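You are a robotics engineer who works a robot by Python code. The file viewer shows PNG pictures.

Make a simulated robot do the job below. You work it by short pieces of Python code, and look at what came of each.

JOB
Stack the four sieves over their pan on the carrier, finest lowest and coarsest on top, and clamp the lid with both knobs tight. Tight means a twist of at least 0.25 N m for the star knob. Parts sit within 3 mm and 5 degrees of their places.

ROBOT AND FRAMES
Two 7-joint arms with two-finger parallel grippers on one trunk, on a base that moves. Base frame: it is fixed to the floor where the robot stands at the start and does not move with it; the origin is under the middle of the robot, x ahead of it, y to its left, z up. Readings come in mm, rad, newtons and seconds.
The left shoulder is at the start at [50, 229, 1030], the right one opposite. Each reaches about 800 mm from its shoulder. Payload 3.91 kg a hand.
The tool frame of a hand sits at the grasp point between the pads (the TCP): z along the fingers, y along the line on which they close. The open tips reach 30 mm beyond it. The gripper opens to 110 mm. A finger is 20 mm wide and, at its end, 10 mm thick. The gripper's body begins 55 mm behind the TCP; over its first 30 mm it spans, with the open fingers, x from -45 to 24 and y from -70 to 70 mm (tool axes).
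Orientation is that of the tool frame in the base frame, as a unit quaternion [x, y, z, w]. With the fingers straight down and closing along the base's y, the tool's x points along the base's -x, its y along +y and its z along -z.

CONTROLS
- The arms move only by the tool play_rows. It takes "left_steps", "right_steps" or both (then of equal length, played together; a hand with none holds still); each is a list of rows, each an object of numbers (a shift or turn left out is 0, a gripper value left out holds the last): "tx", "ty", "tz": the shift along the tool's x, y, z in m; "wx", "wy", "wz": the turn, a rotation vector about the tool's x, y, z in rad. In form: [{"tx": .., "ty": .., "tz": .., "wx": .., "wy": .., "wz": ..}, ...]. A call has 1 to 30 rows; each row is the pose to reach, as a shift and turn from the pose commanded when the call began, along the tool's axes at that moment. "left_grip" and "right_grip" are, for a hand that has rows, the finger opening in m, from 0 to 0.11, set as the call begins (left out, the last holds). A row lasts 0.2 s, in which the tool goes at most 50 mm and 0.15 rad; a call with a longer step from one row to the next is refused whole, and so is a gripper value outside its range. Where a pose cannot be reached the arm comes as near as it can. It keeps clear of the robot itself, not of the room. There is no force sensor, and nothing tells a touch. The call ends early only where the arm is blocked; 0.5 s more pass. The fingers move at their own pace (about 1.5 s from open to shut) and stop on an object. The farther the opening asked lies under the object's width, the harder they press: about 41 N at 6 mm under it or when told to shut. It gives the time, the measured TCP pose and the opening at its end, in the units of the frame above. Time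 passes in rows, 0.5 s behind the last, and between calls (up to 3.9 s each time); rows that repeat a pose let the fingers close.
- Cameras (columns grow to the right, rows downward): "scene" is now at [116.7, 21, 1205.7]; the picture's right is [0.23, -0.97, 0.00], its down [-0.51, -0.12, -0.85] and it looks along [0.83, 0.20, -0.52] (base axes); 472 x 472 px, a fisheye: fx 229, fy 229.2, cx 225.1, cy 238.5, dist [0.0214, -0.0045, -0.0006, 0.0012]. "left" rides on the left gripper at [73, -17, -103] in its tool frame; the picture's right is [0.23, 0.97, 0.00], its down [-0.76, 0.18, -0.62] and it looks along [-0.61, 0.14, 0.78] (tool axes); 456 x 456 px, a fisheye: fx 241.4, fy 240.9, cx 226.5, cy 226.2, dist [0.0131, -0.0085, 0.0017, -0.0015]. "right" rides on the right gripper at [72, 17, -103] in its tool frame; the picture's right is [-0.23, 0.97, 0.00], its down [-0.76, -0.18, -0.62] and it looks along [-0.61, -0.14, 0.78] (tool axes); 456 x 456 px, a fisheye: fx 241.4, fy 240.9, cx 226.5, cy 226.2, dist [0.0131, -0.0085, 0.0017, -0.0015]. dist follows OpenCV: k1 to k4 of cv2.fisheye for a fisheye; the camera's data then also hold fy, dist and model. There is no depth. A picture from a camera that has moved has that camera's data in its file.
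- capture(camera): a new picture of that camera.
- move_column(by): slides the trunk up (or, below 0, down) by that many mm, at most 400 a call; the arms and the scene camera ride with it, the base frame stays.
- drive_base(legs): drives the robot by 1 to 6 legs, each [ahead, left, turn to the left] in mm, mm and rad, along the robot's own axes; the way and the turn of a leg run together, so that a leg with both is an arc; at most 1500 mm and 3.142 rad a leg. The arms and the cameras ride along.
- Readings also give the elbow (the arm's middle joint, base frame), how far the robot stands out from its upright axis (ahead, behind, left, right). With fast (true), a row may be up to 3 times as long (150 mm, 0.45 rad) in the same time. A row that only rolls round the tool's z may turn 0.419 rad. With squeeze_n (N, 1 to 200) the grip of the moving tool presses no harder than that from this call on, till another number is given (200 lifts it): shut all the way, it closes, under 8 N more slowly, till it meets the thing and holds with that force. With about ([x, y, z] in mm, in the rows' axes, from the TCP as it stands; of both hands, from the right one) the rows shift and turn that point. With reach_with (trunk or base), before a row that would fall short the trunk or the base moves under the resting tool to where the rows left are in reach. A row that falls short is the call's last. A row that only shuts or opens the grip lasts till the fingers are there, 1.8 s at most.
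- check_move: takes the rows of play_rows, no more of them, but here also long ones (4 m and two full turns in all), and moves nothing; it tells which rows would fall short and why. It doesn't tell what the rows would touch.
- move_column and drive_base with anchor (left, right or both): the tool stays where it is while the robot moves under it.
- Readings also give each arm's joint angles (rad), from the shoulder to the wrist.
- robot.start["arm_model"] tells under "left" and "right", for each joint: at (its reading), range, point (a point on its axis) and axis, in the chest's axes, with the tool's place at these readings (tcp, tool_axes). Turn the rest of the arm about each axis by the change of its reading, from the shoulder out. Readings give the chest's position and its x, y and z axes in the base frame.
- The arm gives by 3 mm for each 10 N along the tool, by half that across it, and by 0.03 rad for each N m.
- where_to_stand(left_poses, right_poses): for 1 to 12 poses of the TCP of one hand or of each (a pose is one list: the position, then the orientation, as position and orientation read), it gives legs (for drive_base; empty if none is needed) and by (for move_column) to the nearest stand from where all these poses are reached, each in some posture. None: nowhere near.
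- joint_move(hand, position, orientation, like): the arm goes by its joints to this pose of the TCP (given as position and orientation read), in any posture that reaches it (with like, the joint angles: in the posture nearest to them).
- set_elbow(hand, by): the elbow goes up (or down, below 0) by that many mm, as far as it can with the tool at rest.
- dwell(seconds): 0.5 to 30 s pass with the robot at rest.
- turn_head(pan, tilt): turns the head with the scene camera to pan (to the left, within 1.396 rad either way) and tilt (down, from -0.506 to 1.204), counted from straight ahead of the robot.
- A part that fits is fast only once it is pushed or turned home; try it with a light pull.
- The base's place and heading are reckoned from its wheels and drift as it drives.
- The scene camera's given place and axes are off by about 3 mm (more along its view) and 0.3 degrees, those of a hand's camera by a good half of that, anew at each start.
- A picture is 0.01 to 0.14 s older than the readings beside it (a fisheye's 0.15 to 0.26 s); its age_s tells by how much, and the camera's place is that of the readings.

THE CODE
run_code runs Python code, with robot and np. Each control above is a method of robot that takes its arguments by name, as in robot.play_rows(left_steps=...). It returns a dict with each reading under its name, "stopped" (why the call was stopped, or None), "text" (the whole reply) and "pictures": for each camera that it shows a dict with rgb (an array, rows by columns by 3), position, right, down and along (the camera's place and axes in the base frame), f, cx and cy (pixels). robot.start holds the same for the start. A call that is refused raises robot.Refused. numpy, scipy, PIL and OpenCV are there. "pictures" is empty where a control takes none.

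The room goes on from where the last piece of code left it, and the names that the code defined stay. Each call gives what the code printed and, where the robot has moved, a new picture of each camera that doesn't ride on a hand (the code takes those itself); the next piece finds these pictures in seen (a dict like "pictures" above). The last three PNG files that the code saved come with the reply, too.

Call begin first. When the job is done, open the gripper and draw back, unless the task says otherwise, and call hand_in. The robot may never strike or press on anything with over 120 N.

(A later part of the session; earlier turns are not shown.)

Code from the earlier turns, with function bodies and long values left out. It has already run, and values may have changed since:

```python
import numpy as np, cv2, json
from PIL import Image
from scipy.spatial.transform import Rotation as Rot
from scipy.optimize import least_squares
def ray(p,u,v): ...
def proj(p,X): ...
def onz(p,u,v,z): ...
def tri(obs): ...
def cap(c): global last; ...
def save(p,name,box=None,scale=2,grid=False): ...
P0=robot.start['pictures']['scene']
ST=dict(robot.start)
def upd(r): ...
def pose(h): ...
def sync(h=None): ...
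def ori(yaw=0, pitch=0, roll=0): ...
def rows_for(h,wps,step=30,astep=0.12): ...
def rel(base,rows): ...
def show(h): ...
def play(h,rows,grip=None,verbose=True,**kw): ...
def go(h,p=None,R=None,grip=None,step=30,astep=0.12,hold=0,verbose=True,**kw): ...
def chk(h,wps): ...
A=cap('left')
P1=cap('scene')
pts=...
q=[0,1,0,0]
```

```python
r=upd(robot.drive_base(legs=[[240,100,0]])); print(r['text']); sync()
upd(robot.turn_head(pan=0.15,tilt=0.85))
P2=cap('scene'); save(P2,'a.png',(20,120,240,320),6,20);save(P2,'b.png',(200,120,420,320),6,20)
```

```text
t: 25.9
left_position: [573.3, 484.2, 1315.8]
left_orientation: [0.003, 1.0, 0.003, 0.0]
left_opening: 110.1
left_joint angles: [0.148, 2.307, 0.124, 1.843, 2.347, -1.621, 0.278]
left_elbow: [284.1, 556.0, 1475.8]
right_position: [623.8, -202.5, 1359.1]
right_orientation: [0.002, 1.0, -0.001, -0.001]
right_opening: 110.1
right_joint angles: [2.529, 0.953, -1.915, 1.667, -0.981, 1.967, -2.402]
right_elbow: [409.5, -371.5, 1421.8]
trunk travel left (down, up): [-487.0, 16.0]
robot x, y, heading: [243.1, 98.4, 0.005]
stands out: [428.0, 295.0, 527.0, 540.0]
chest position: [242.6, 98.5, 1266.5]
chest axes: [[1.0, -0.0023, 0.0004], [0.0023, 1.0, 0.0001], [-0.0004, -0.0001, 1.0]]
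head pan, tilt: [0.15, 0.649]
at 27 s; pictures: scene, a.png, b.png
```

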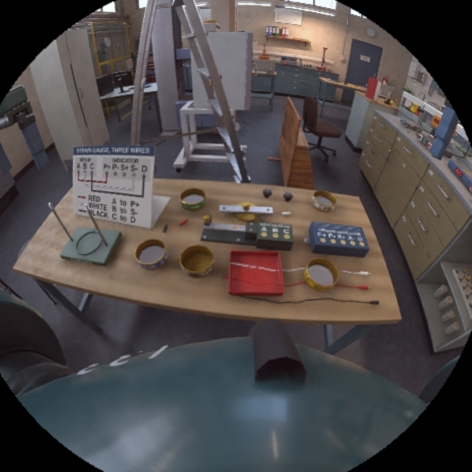

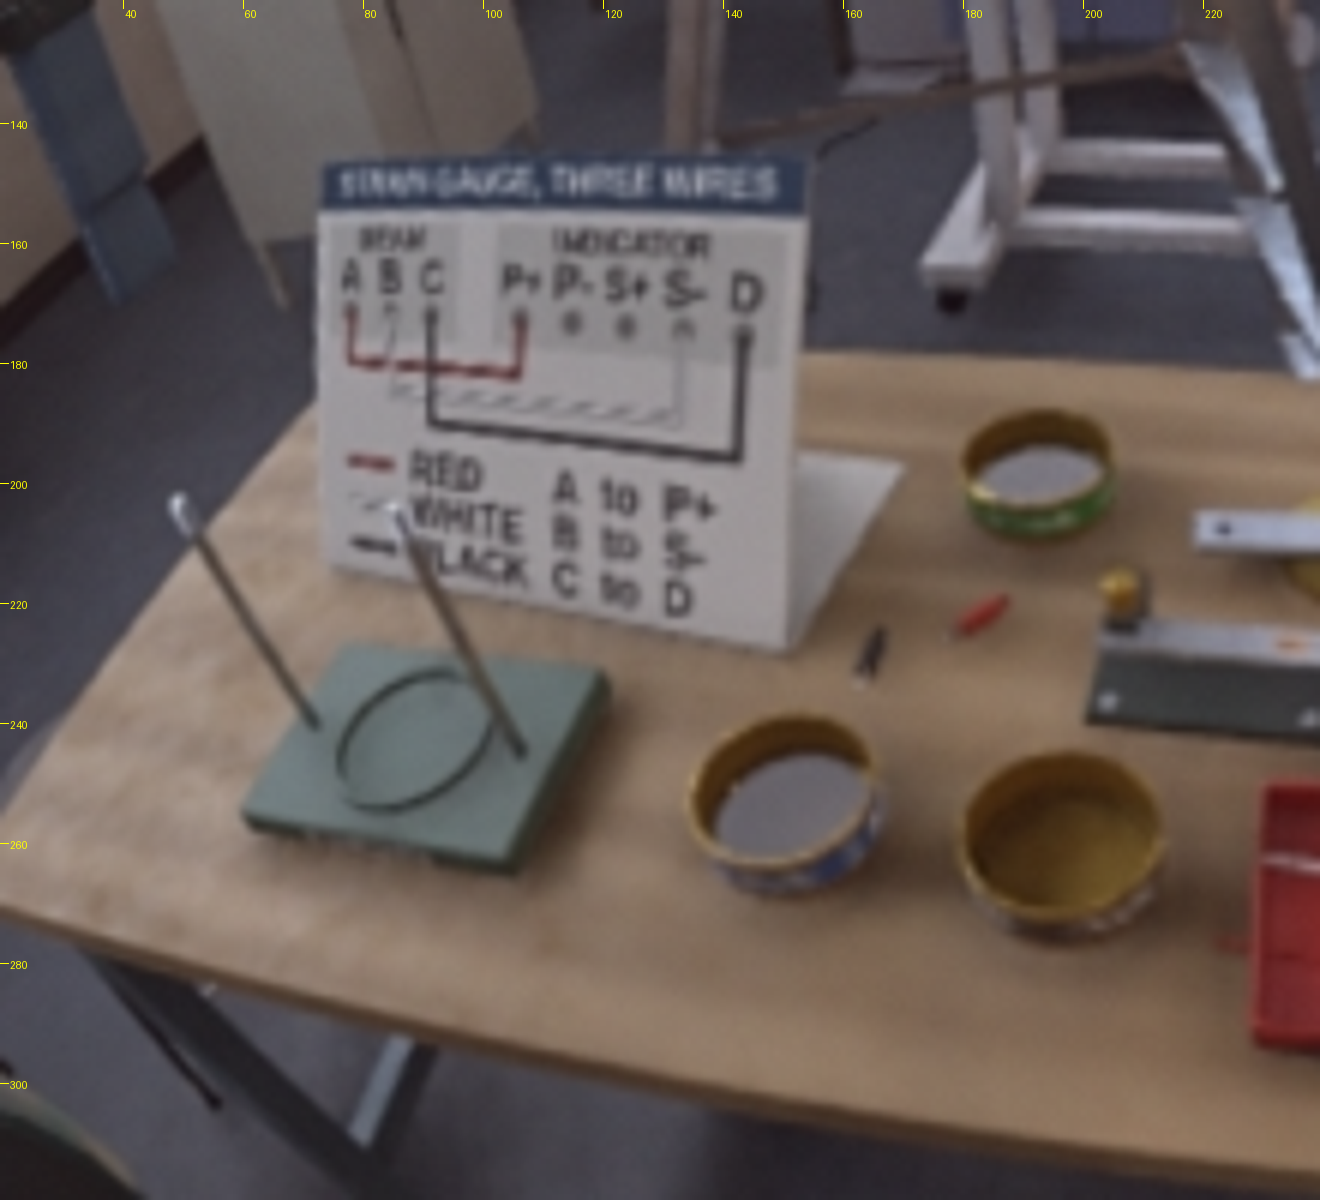

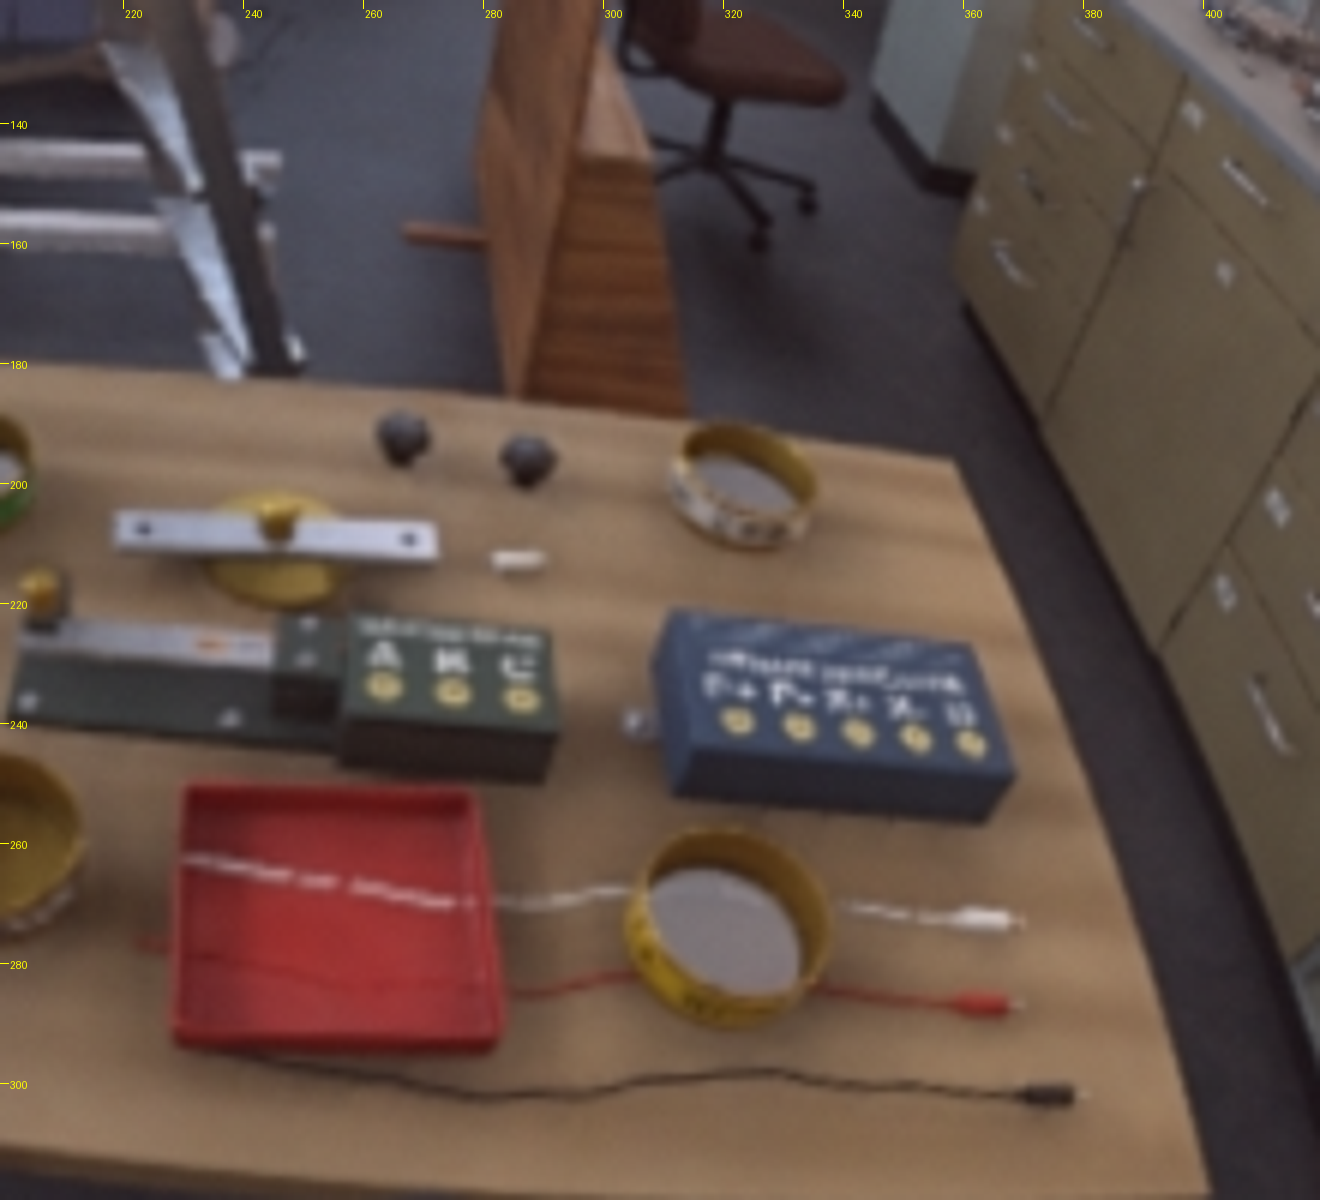

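```python
upd(robot.move_column(by=-170)); sync()
chk('right',[([660,-125,980],ori(0,25))])
go('right',[660,-125,980],ori(0,25))
A=cap('right'); Y1=A; save(A,'a.png',grid=20)
```

```text
every row is in reach
TXT ["right joints allow a turn about the tool's z of: [4.887, -1.047]"]
right pos [ 660.9 -125.1  980.2] err [ 0.9 -0.1  0.2] roterr [-0.003 -0.005  0.003] open 110.1 q [2.201, 1.026, -2.072, 2.278, -1.717, 1.246, -1.89] elb [439.6, -389.6, 1197.9] chest [243.5, 97.8, 1098.5] t 31.8
at 32 s; pictures: scene, a.png
```

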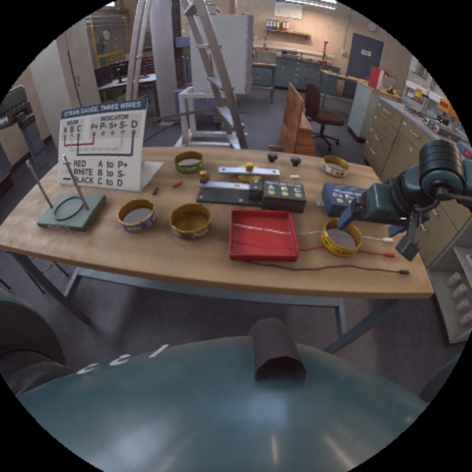

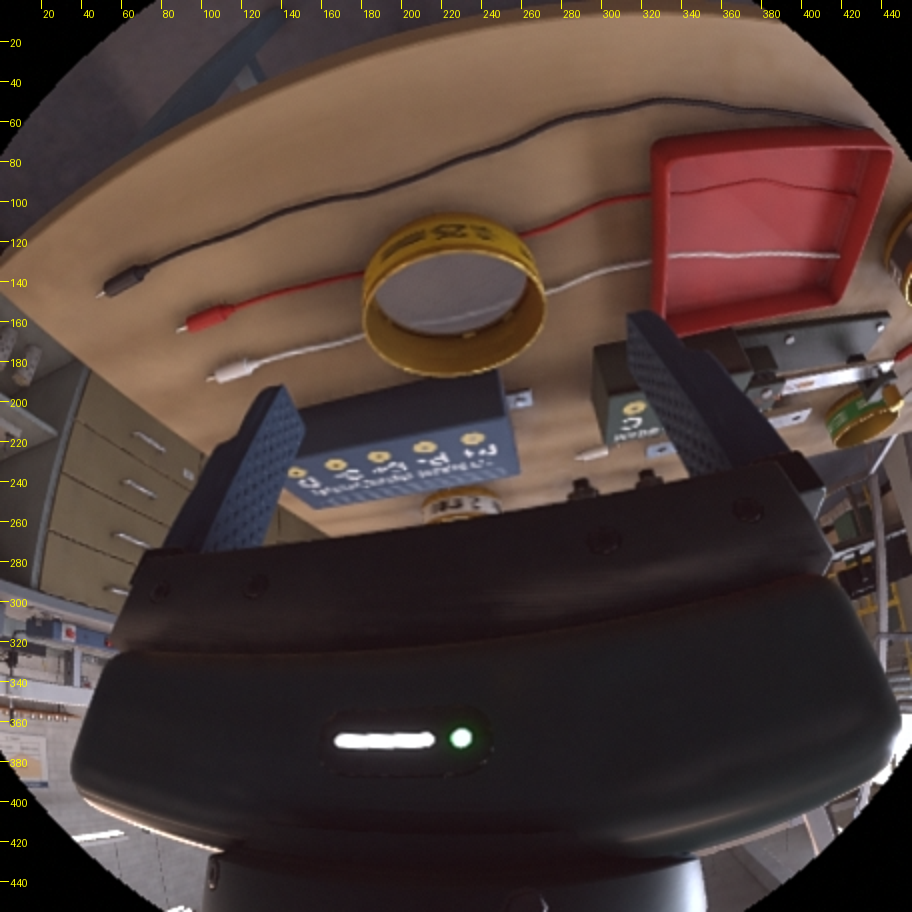

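```python
def look(p,X,w=160,n=800,asp=0.75,up=(0,0,1)):
    X=np.array(X,float); d=X-p['position']; d/=np.linalg.norm(d)
    rt=np.cross(d,up); rt/=np.linalg.norm(rt); dn=np.cross(d,rt)
    m=int(n*asp); a,b=np.meshgrid((np.arange(n)-n/2)*w/n,(np.arange(m)-m/2)*w/n)
    Q=X+a[...,None]*rt+b[...,None]*dn
    uv=proj(p,Q.reshape(-1,3)).reshape(m,n,2).astype(np.float32)
    return cv2.remap(p['rgb'],uv[...,0],uv[...,1],cv2.INTER_CUBIC)
def ortho(p,c,z,w=200,n=800,grid=20):
    # top view on the plane z; up = +x, left = +y
    a,b=np.meshgrid((np.arange(n)-n/2)*w/n,(np.arange(n)-n/2)*w/n)
    Q=np.stack([c[0]-b,c[1]-a,np.full_like(a,z)],-1)
    uv=proj(p,Q.reshape(-1,3)).reshape(n,n,2).astype(np.float32)
    im=cv2.remap(p['rgb'],uv[...,0],uv[...,1],cv2.INTER_CUBIC)
    if grid:
        for x in np.arange(np.ceil((c[0]-w/2)/grid)*grid,c[0]+w/2,grid):
            Y=int(round(n/2-(x-c[0])*n/w)); cv2.line(im,(0,Y),(10,Y),(0,255,255),1); cv2.putText(im,'%d'%x,(12,Y+4),0,0.4,(0,255,255),1)
        for y in np.arange(np.ceil((c[1]-w/2)/grid)*grid,c[1]+w/2,grid):
            Xp=int(round(n/2-(y-c[1])*n/w)); cv2.line(im,(Xp,0),(Xp,10),(0,255,255),1); cv2.putText(im,'%d'%y,(Xp-12,22),0,0.4,(0,255,255),1)
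    return im
def sv(im,name): Image.fromarray(im).save(name)
go('right',[680,-125,915],ori(0,35))
A=cap('right'); Y2=A; save(A,'a.png',grid=20)
sv(np.vstack([look(A,[720,-130,845],160),look(A,[1080,-190,845],200,asp=0.5)]),'b.png')
```

```text
TXT ["right joints allow a turn about the tool's z of: [4.887, -1.396]"]
right pos [ 682.3 -125.1  914.2] err [ 2.3 -0.1 -0.8] roterr [-0.001 -0.005  0.004] open 110.1 q [2.016, 1.011, -2.185, 2.318, -2.206, 1.11, -1.649] elb [456.4, -385.8, 1165.8] chest [243.6, 98.0, 1098.4] t 32.8
at 33 s; pictures: scene, a.png, b.png
```

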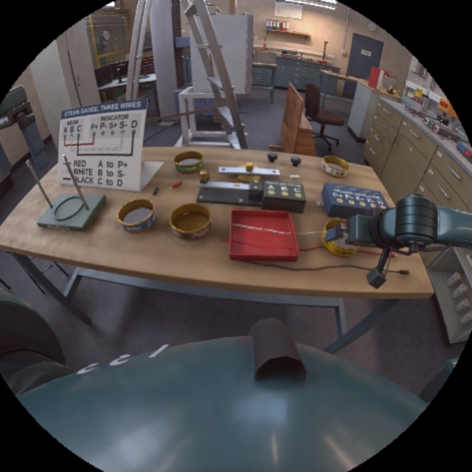

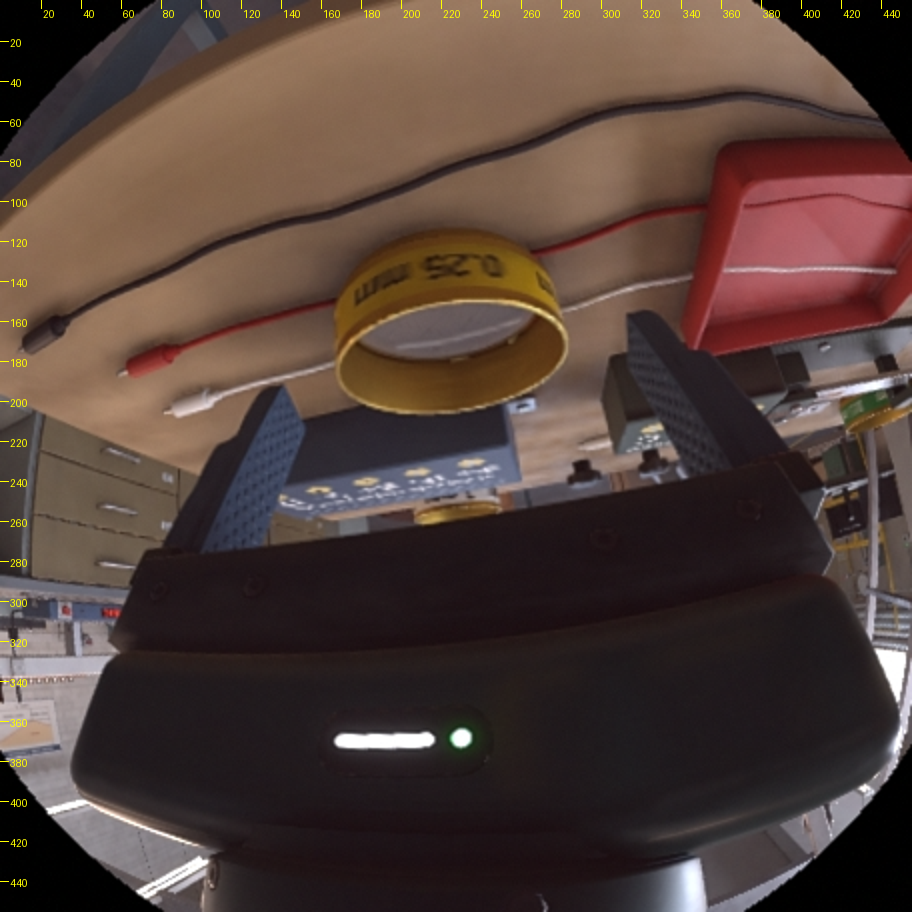

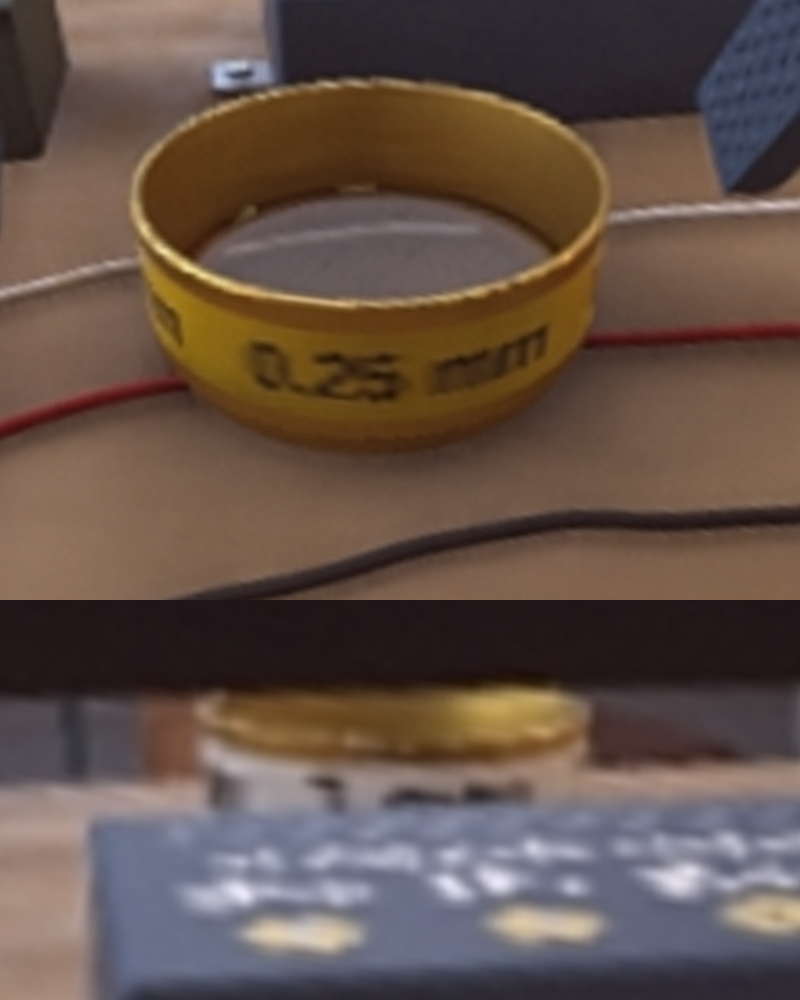

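```python
go('right',[680,-125,1000],ori(0,20),verbose=False)
go('right',[720,-125,1000],ori(0,0)); Y3=cap('right')
chk('right',[([960,-170,980],ori(0,45))])
go('right',[960,-170,980],ori(0,45))
A=cap('right'); W1=A; save(A,'a.png',grid=20)
sv(look(A,[1080,-190,845],160),'b.png')
save(Y3,'c.png',grid=20)
```

```text
TXT ["right joints allow a turn about the tool's z of: [5.061, -0.873]"]
TXT ["right joints allow a turn about the tool's z of: [5.411, -0.698]"]
right pos [ 721.4 -124.2  999.7] err [ 1.4  0.8 -0.3] roterr [-0.004  0.004 -0.   ] open 110.1 q [2.082, 0.754, -1.99, 1.667, -1.208, 1.491, -2.323] elb [505.4, -327.8, 1209.2] chest [243.5, 97.9, 1098.4] t 35.0
every row is in reach
TXT ["right joints allow a turn about the tool's z of: [5.585, -0.524]"]
right pos [ 960.3 -169.8  979.7] err [ 0.3  0.2 -0.3] roterr [-0.002 -0.    -0.004] open 110.1 q [1.838, 0.586, -2.028, 1.143, -1.737, 0.726, -2.414] elb [553.1, -290.4, 1162.9] chest [243.6, 98.0, 1099.0] t 37.2
at 37 s; pictures: scene, a.png, b.png, c.png
```

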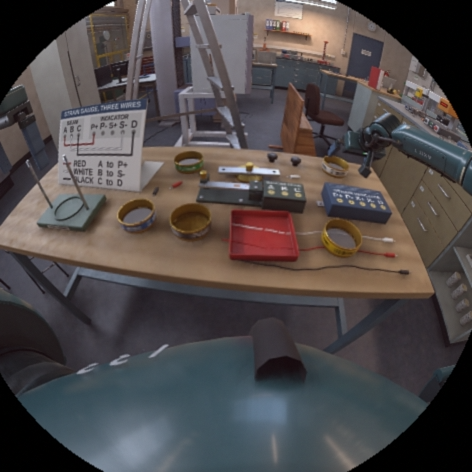

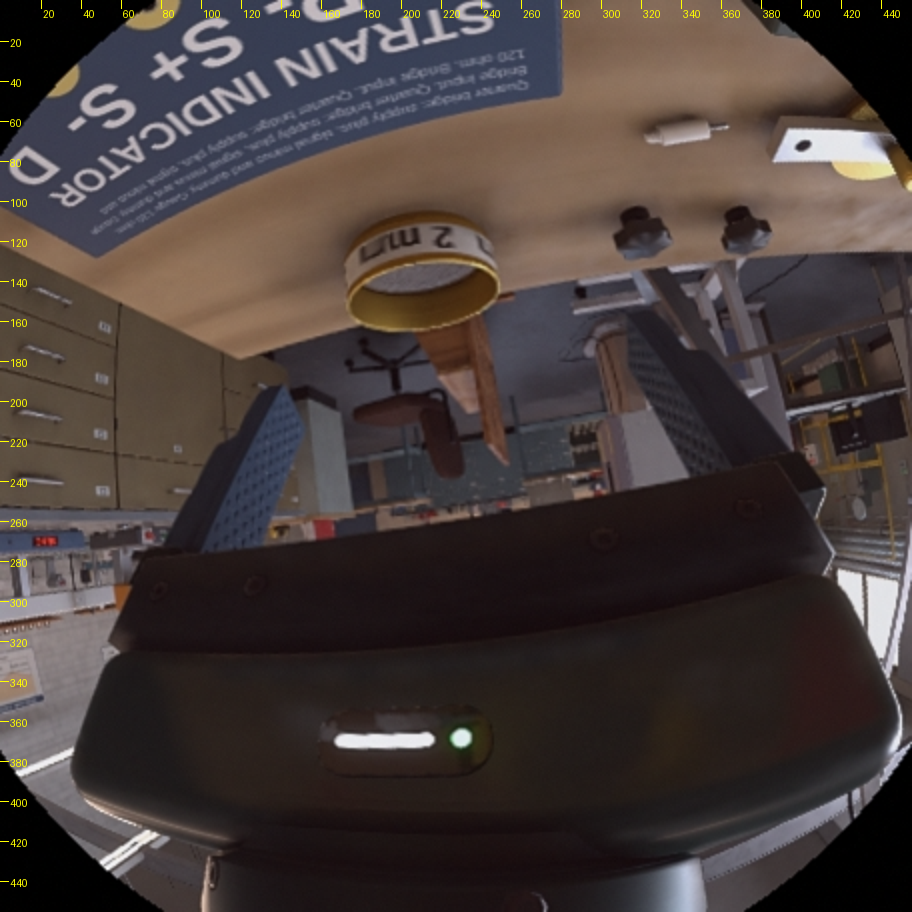

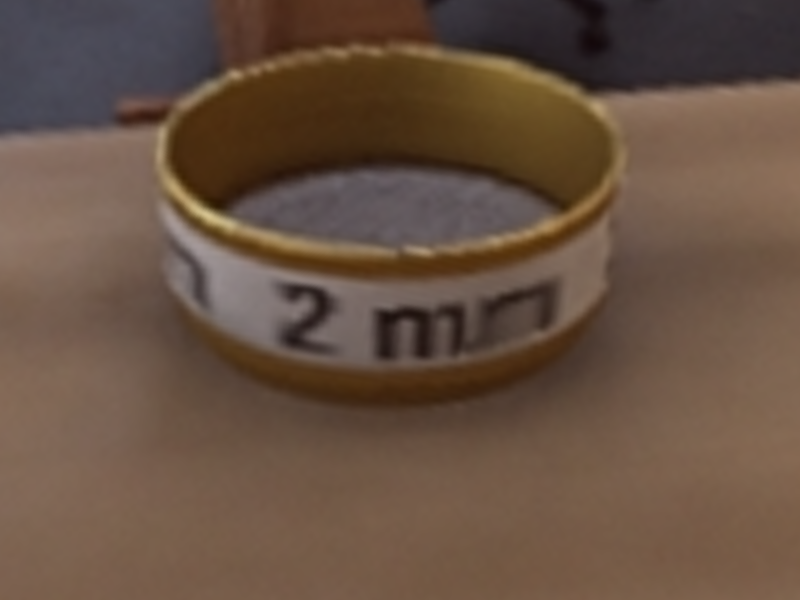

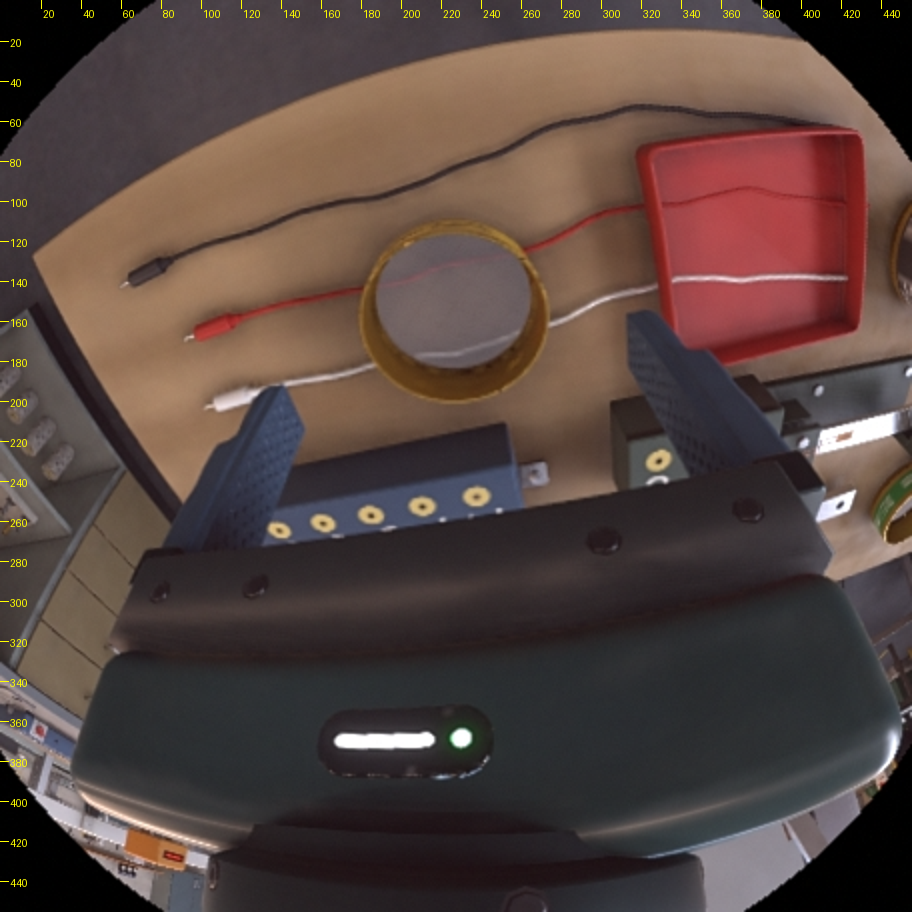

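```python
go('right',[980,0,980],ori(5,35))
A=cap('right'); K1=A; sv(look(A,[1110,0,840],200),'a.png')
go('right',[930,110,980],ori(10,25))
A=cap('right'); K2=A; sv(look(A,[1000,130,840],260,1000),'b.png'); save(A,'c.png',grid=20)
```

```text
TXT ["right joints allow a turn about the tool's z of: [5.585, -0.349]"]
right pos [981.3  -2.2 979.6] err [ 1.3 -2.2 -0.4] roterr [-0.001  0.003 -0.005] open 110.1 q [1.724, 0.077, -1.88, 0.604, -1.513, 0.981, -2.649] elb [601.3, -137.6, 1140.5] chest [243.6, 97.9, 1098.9] t 38.9
TXT ["right joints allow a turn about the tool's z of: [5.585, -0.349]"]
right pos [928.8 111.6 980.3] err [-1.2  1.6  0.3] roterr [-0.005 -0.001 -0.001] open 110.1 q [1.726, -0.175, -1.826, 0.449, -1.44, 1.19, -2.679] elb [592.2, -59.2, 1137.8] chest [243.7, 97.7, 1098.9] t 40.3
at 40 s; pictures: scene, a.png, b.png, c.png
```

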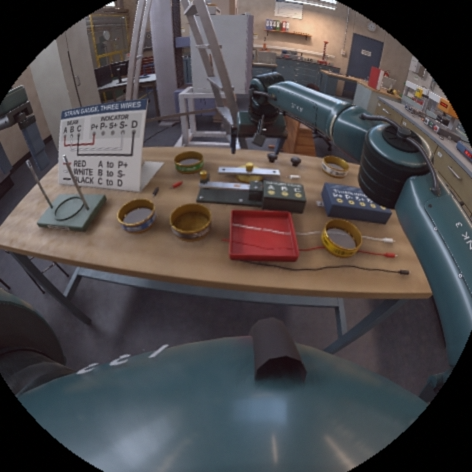

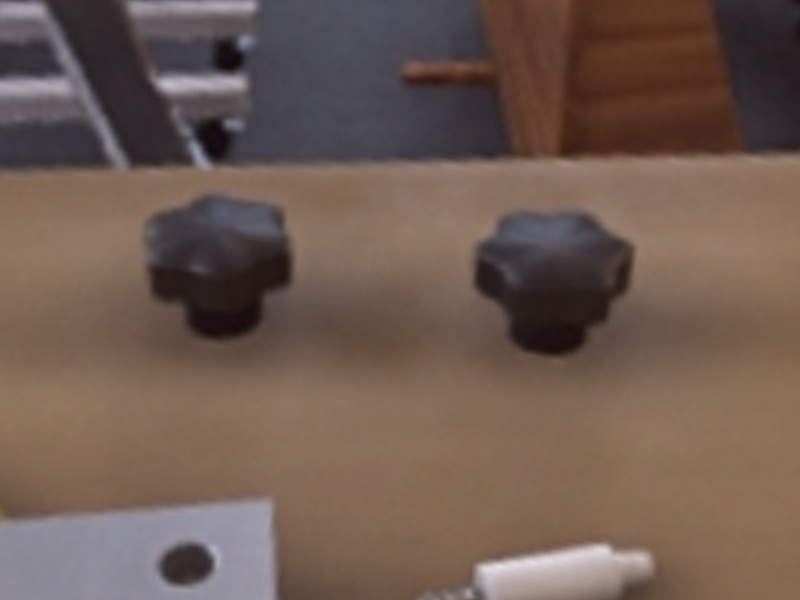

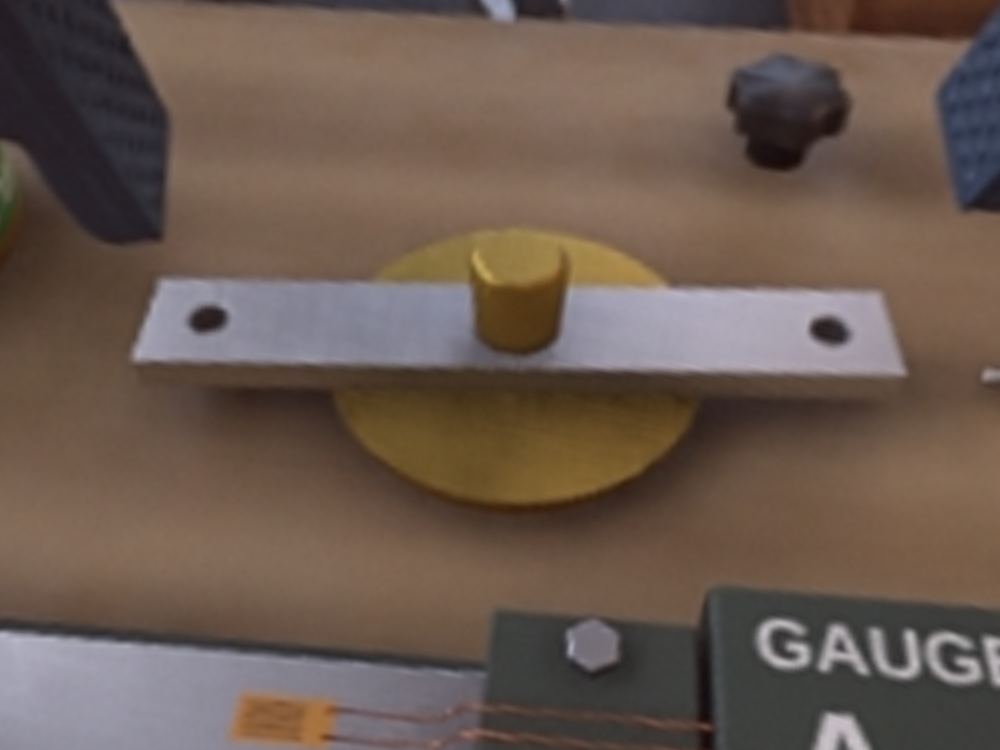

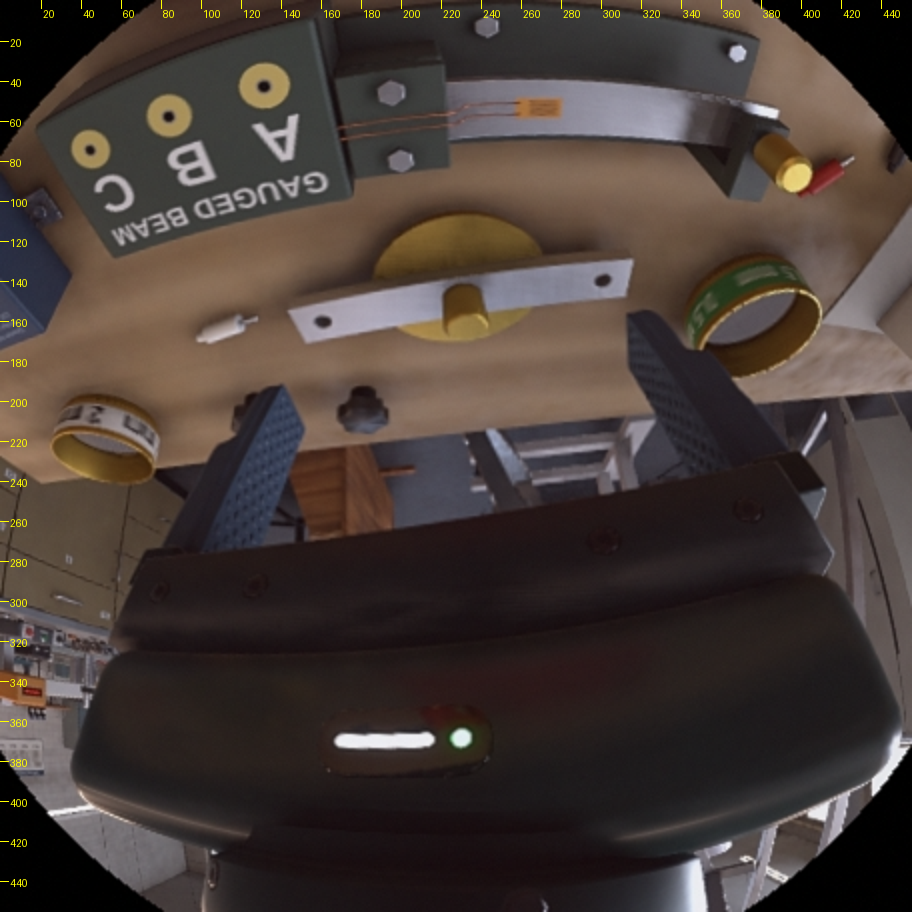

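```python
go('right',[800,-50,1080],ori(0,20),verbose=False); go('right',[620,-250,1120],ori(0,0))
show('left')
chk('left',[([670,400,1000],ori(0,20)),([680,400,925],ori(0,35))])
go('left',[670,400,1000],ori(0,20)); B1=cap('left')
go('left',[680,400,925],ori(0,35)); B2=cap('left')
sv(np.vstack([look(B2,[740,410,845],160),look(B2,[740,255,845],160)]),'a.png'); save(B1,'c.png',grid=20)
go('left',[700,380,1000],ori(0,30),verbose=False)
go('left',[930,320,970],ori(0,35)); G1=cap('left')
sv(look(G1,[1020,340,845],160),'b.png')
```

```text
TXT ["right joints allow a turn about the tool's z of: [5.411, -0.698]"]
TXT ["right joints allow a turn about the tool's z of: [5.585, -0.524]"]
right pos [ 620.7 -249.5 1119.7] err [ 0.7  0.5 -0.3] roterr [-0.004 -0.002 -0.002] open 110.1 q [2.379, 1.169, -1.861, 1.817, -1.15, 1.934, -2.468] elb [389.3, -406.5, 1192.4] chest [243.8, 98.1, 1098.2] t 44.9
left pos [ 574.5  485.9 1146.2] err [ 1.1 -0.4 -0.3] roterr [ 0.002 -0.     0.   ] open 110.1 q [0.148, 2.307, 0.122, 1.843, 2.347, -1.62, 0.278] elb [282.8, 556.4, 1305.7] chest [243.8, 98.1, 1098.2] t 44.9
every row is in reach
TXT ["left joints allow a turn about the tool's z of: [3.84, -2.269]"]
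left pos [ 669.5  398.3 1000.4] err [-0.5 -1.7  0.4] roterr [ 0.004  0.003 -0.001] open 110.1 q [-0.284, 2.323, 0.253, 2.131, 1.899, -0.859, 0.778] elb [372.9, 547.8, 1300.5] chest [243.1, 96.8, 1097.2] t 46.7
TXT ["left joints allow a turn about the tool's z of: [4.887, -1.745]"]
left pos [679.5 400.4 925.7] err [-0.5  0.4  0.7] roterr [ 0. -0. -0.] open 110.1 q [-0.476, 2.189, 0.19, 2.3, 1.021, -0.686, 1.414] elb [393.1, 576.0, 1251.1] chest [243.1, 96.7, 1097.0] t 47.8
TXT ["left joints allow a turn about the tool's z of: [4.014, -1.92]"]
TXT ['left hand out of reach, approached as far as the arm can: row 8 (row 8: joint 1, 2 at its end (1 is at the shoulder); short by 31.0 mm and 0.017 rad)', "left joints allow a turn about the tool's z of: [3.84, -2.094]"]
fell short; target [930. 320. 970.]
left pos [901.3 326.  973.8] err [0. 0. 0.] roterr [0. 0. 0.] open 110.1 q [-1.154, 2.569, 0.974, 1.349, 1.559, -0.86, 0.833] elb [543.6, 480.6, 1196.3] chest [243.4, 97.9, 1097.1] t 50.9
at 51 s; pictures: scene, a.png, c.png, b.png
```

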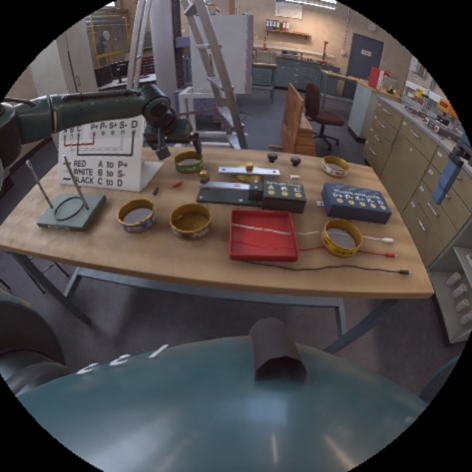

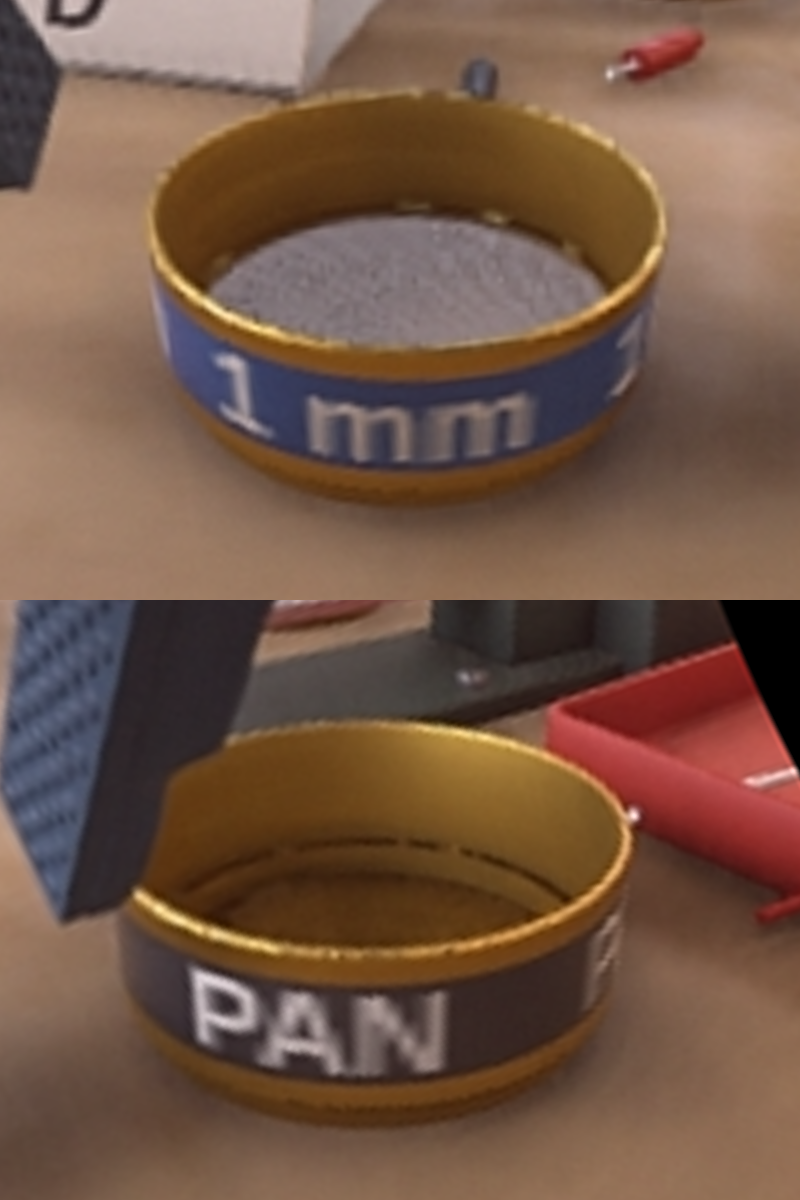

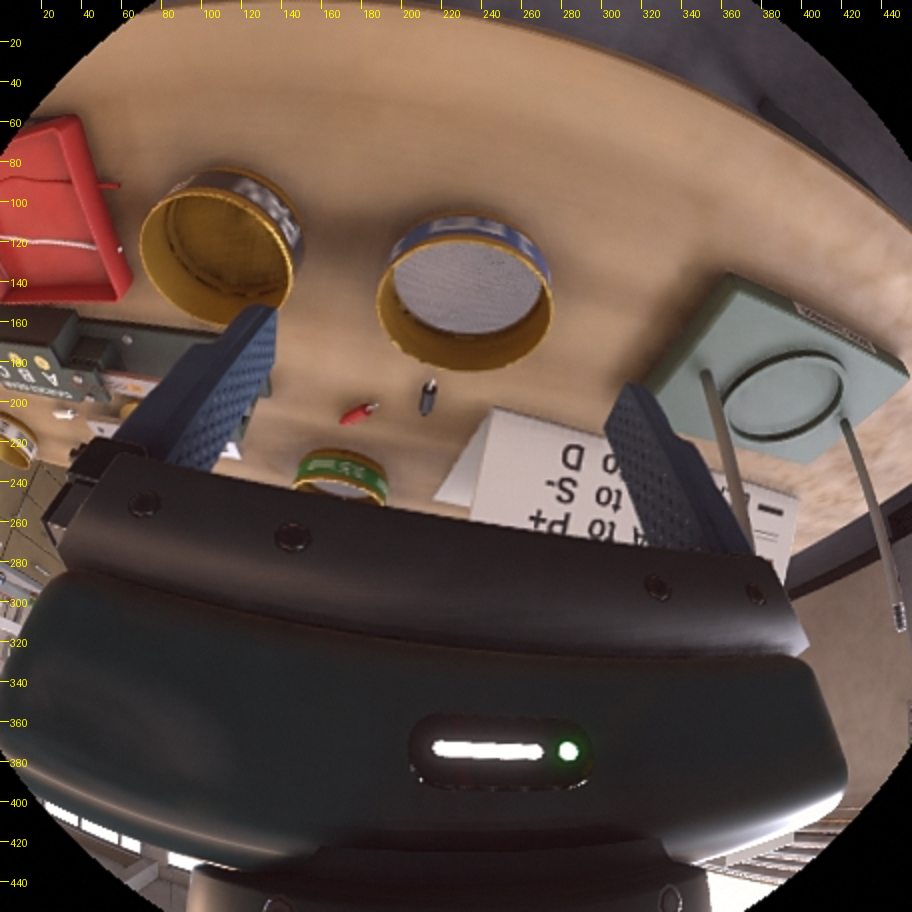

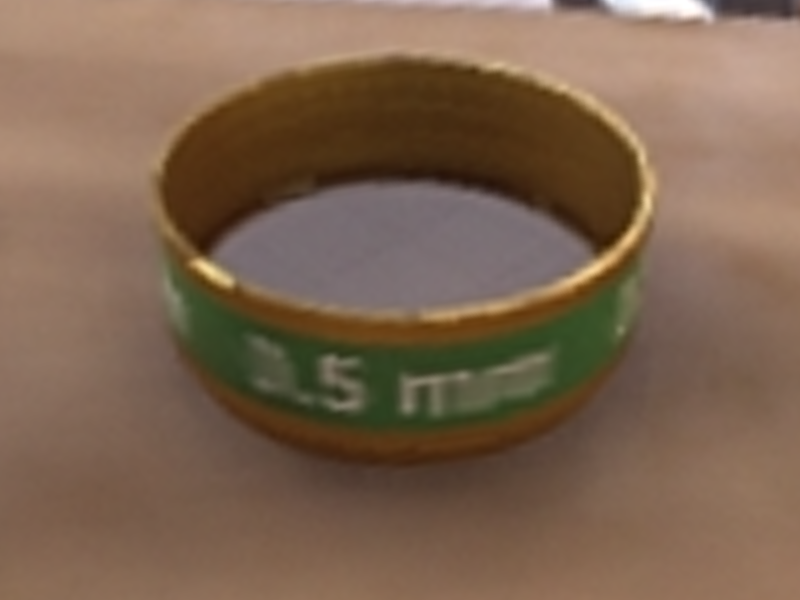

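```python
go('left',[700,330,1030],ori(0,15),verbose=False)
go('left',[720,260,1000],ori(0,0)); N1=cap('left')
AM=robot.start['arm_model']
def fk(h,q,full=False):
    m=AM[h]; R=np.eye(3); t=np.zeros(3); pts=[]
    for i in range(7):
        a=np.array(m['axis'][i]);a=a/np.linalg.norm(a);p=np.array(m['point'][i])
        pts.append(R@p+t)
        Ri=Rot.from_rotvec(a*(q[i]-m['at'][i])).as_matrix()
        t=t+R@(p-Ri@p); R=R@Ri
    P=R@np.array(m['tcp'])+t; Rt=R@np.array(m['tool_axes']).T
    return (P,Rt,pts) if full else (P,Rt)
def chest(): return np.array(ST['chest position']),np.array(ST['chest axes']).T
for h in('left','right'):
    P,Rt=fk(h,ST[h+'_joint angles']); c,C=chest(); print(h,C@P+c,pose(h)[0])
    P,Rt,pts=fk(h,[0]*7,True); print(np.round(P),np.round(Rt,2),np.round(pts))
def circ(c,r,n=90,a0=0,a1=360):
    a=np.radians(np.linspace(a0,a1,n,endpoint=False)); return np.stack([c[0]+r*np.cos(a),c[1]+r*np.sin(a),np.full(n,c[2])],1)
def overlay(p,curves,X,w=160,n=800,asp=0.75,up=(0,0,1)):
    im=look(p,X,w,n,asp,up).copy(); X=np.array(X,float); o=p['position']; d=X-o; D=np.linalg.norm(d); d/=D
    rt=np.cross(d,up); rt/=np.linalg.norm(rt); dn=np.cross(d,rt); m=im.shape[0]
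    cols=[(0,255,255),(255,0,255),(0,255,0),(255,0,0),(255,255,255)]
    for k,C in enumerate(curves):
        V=np.atleast_2d(C)-o; s=D/(V@d); a=(V@rt)*s*n/w+n/2; b=(V@dn)*s*n/w+m/2
        for x,y in zip(a,b): cv2.circle(im,(int(round(x)),int(round(y))),1,cols[k%5],-1)
    return im
def unlook(p,X,px,py,w=160,n=800,asp=0.75,up=(0,0,1)):
    X=np.array(X,float); d=X-p['position']; d/=np.linalg.norm(d)
    rt=np.cross(d,up); rt/=np.linalg.norm(rt); dn=np.cross(d,rt); m=int(n*asp)
    return proj(p,X+(px-n/2)*w/n*rt+(py-m/2)*w/n*dn)[0]
c=[738,-128,860]
sv(np.hstack([ortho(p,c,860,150,500) for p in(Y1,Y2,Y3)]),'a.png')
c=[738,255,860]
sv(np.hstack([ortho(p,c,860,150,500) for p in(B1,B2,N1)]),'b.png')
```

```text
TXT ["left joints allow a turn about the tool's z of: [3.84, -2.269]"]
TXT ["left joints allow a turn about the tool's z of: [3.84, -2.094]"]
left pos [ 720.   262.2 1000. ] err [0.  2.2 0. ] roterr [0.004 0.004 0.   ] open 110.1 q [-0.979, 2.559, 1.044, 1.66, 2.051, -1.377, 0.901] elb [524.4, 481.3, 1237.4] chest [243.1, 98.0, 1096.6] t 53.7
left [719.6206691  260.93235467 999.23787968] [ 720.   262.2 1000. ]
[  50.  229. -800.] [[-1.  0.  0.]
 [ 0.  1. -0.]
 [-0. -0. -1.]] [[  50.  165.    0.]
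 [  50.  229.    0.]
 [  50.  229.  -93.]
 [  70.  229. -310.]
 [  50.  229. -406.]
 [  50.  229. -610.]
 [  50.  229. -665.]]
right [ 619.77825886 -248.90097574 1117.95018695] [ 619.8 -247.8 1118.1]
[  50. -229. -800.] [[-1. -0.  0.]
 [-0.  1. -0.]
 [-0. -0. -1.]] [[  50. -165.    0.]
 [  50. -229.    0.]
 [  50. -229.  -93.]
 [  70. -229. -310.]
 [  50. -229. -406.]
 [  50. -229. -610.]
 [  50. -229. -665.]]
at 54 s; pictures: scene, a.png, b.png
```

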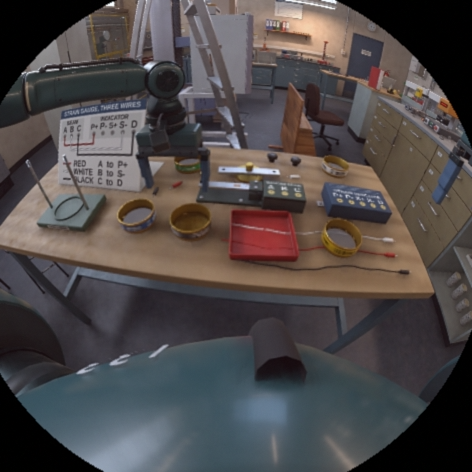

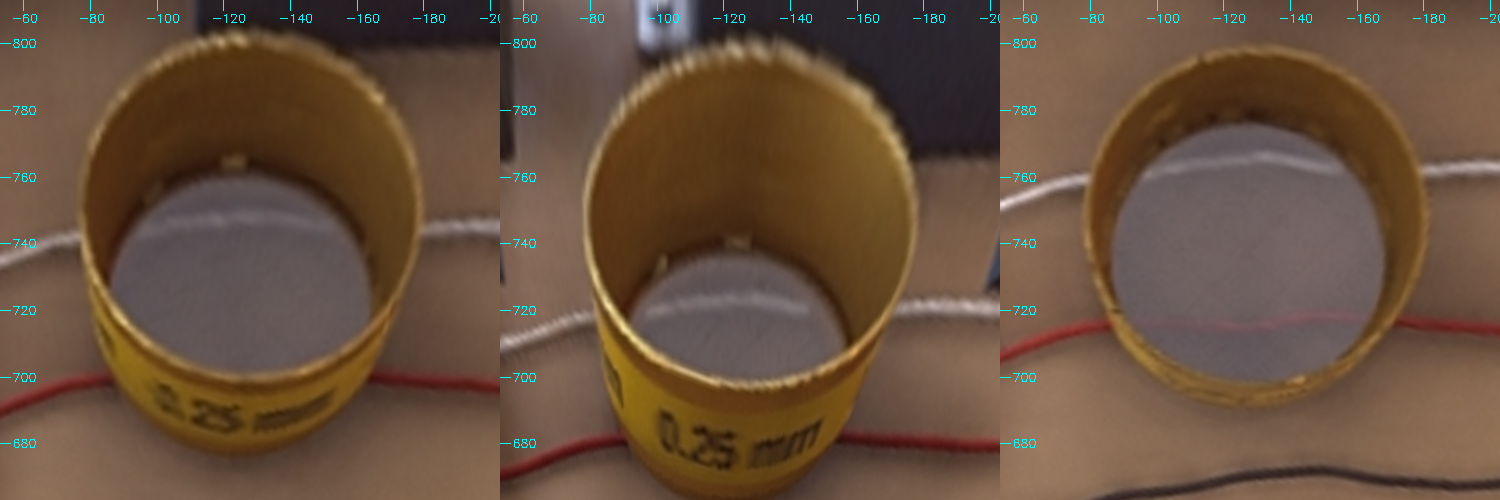

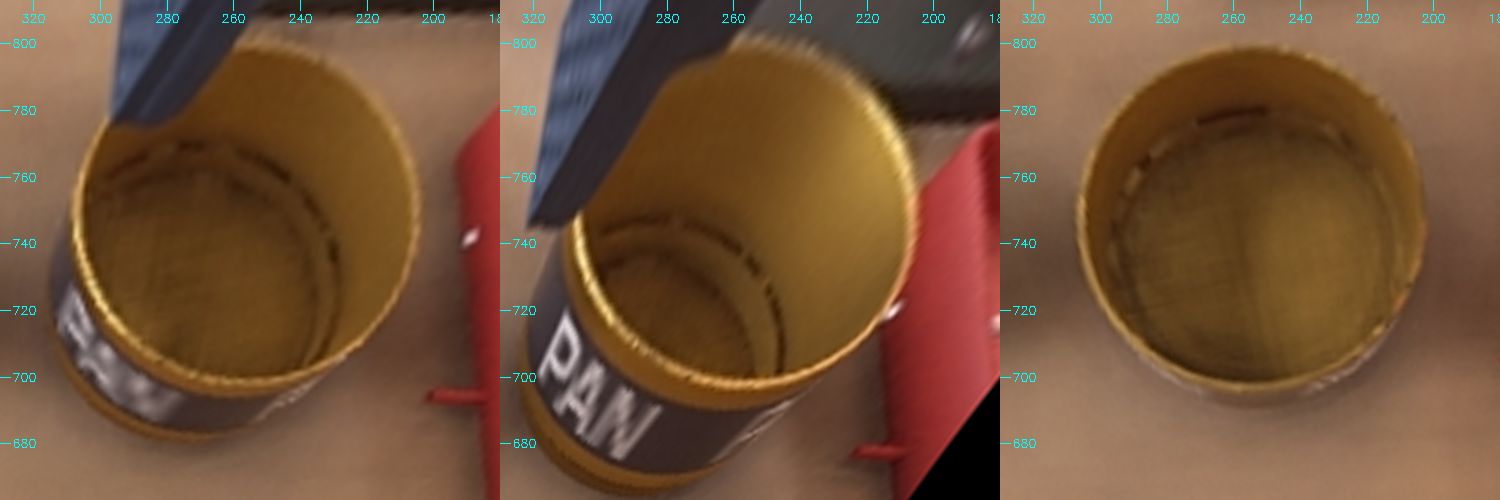

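```python
c=np.array([748,-129.3,861.])
cur=[circ(c,51),circ(c-[0,0,32],50,60,90,270),circ(c-[0,0,40],47,60,90,270)]
a=np.hstack([overlay(Y2,cur,c-[0,0,15],130,750),overlay(Y1,cur,c-[0,0,15],130,750)])
c=np.array([748,254.3,861.])
cur=[circ(c,51),circ(c-[0,0,32],50,60,40,220),circ(c-[0,0,40],47,60,40,220)]
b=np.hstack([overlay(B2,cur,c-[0,0,15],130,750),overlay(B1,cur,c-[0,0,15],130,750)])
sv(np.vstack([a,b]),'a.png')
def ik(h,P,R,q0,c=None,C=None,w=0.3):
    if c is None: c,C=chest()
    Pl=C.T@(np.array(P,float)-c); Rl=C.T@R.as_matrix(); rg=np.array(AM[h]['range']); q0=np.array(q0,float)
    def f(q):
        p,Rt=fk(h,q); return np.r_[p-Pl,300*Rot.from_matrix(Rl.T@Rt).as_rotvec(),w*(q-q0)]
    s=least_squares(f,np.clip(q0,rg[:,0]+.06,rg[:,1]-.06),bounds=(rg[:,0]+.05,rg[:,1]-.05))
    p,Rt,pts=fk(h,s.x,True)
    return np.round(s.x,3),round(float(np.linalg.norm(s.fun[:6])),1),np.round(C@pts[3]+c)
for h,y in(('left',330),('right',-130)):
    for q0 in ([2.2,0.9,-1.9,1.7,2,-1.6,0.6],[2.2,0.9,1.9,1.7,-2,-1.6,-0.6],[2.2,0.9,1.9,1.7,1,1.6,2.4],[1.2,0.9,-1,1.7,2,-1.6,0.6],[1.2,0.9,1,1.7,-2,-1.6,-0.6]):
        print(h,ik(h,[720,y,900],ori(0),q0))
```

```text
left (array([ 1.912,  0.796, -2.055,  1.729,  1.775, -1.306,  0.851]), 0.0, array([ 514.,  535., 1165.]))
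left (array([ 2.156, -0.351,  2.516,  1.564, -2.215, -1.068, -0.741]), 55.2, array([ 548.,  231., 1246.]))
left (array([ 2.156, -0.351,  2.516,  1.563,  0.927,  1.068,  2.401]), 55.1, array([ 548.,  231., 1246.]))
left (array([ 1.311,  0.829, -1.243,  1.729,  1.418, -1.73 ,  0.861]), 0.0, array([ 512.,  542., 1046.]))
left (array([ 0.789, -0.351,  0.472,  1.534, -0.679, -1.957, -0.499]), 91.5, array([515., 228., 902.]))
right (array([ 1.908,  0.779, -2.052,  1.725,  1.777, -1.304,  0.858]), 0.0, array([ 515., -337., 1165.]))
right (array([ 2.148, -0.351,  2.516,  1.544, -2.216, -1.082, -0.731]), 59.4, array([ 549.,  -36., 1244.]))
right (array([ 2.149, -0.351,  2.516,  1.544,  0.925,  1.082,  2.411]), 59.3, array([ 549.,  -36., 1244.]))
right (array([ 1.315,  0.813, -1.248,  1.724,  1.417, -1.729,  0.869]), 0.0, array([ 513., -344., 1046.]))
right (array([ 0.77 , -0.351,  0.438,  1.539, -0.653, -1.957, -0.471]), 92.6, array([510., -33., 898.]))
at 54 s; pictures: a.png
```

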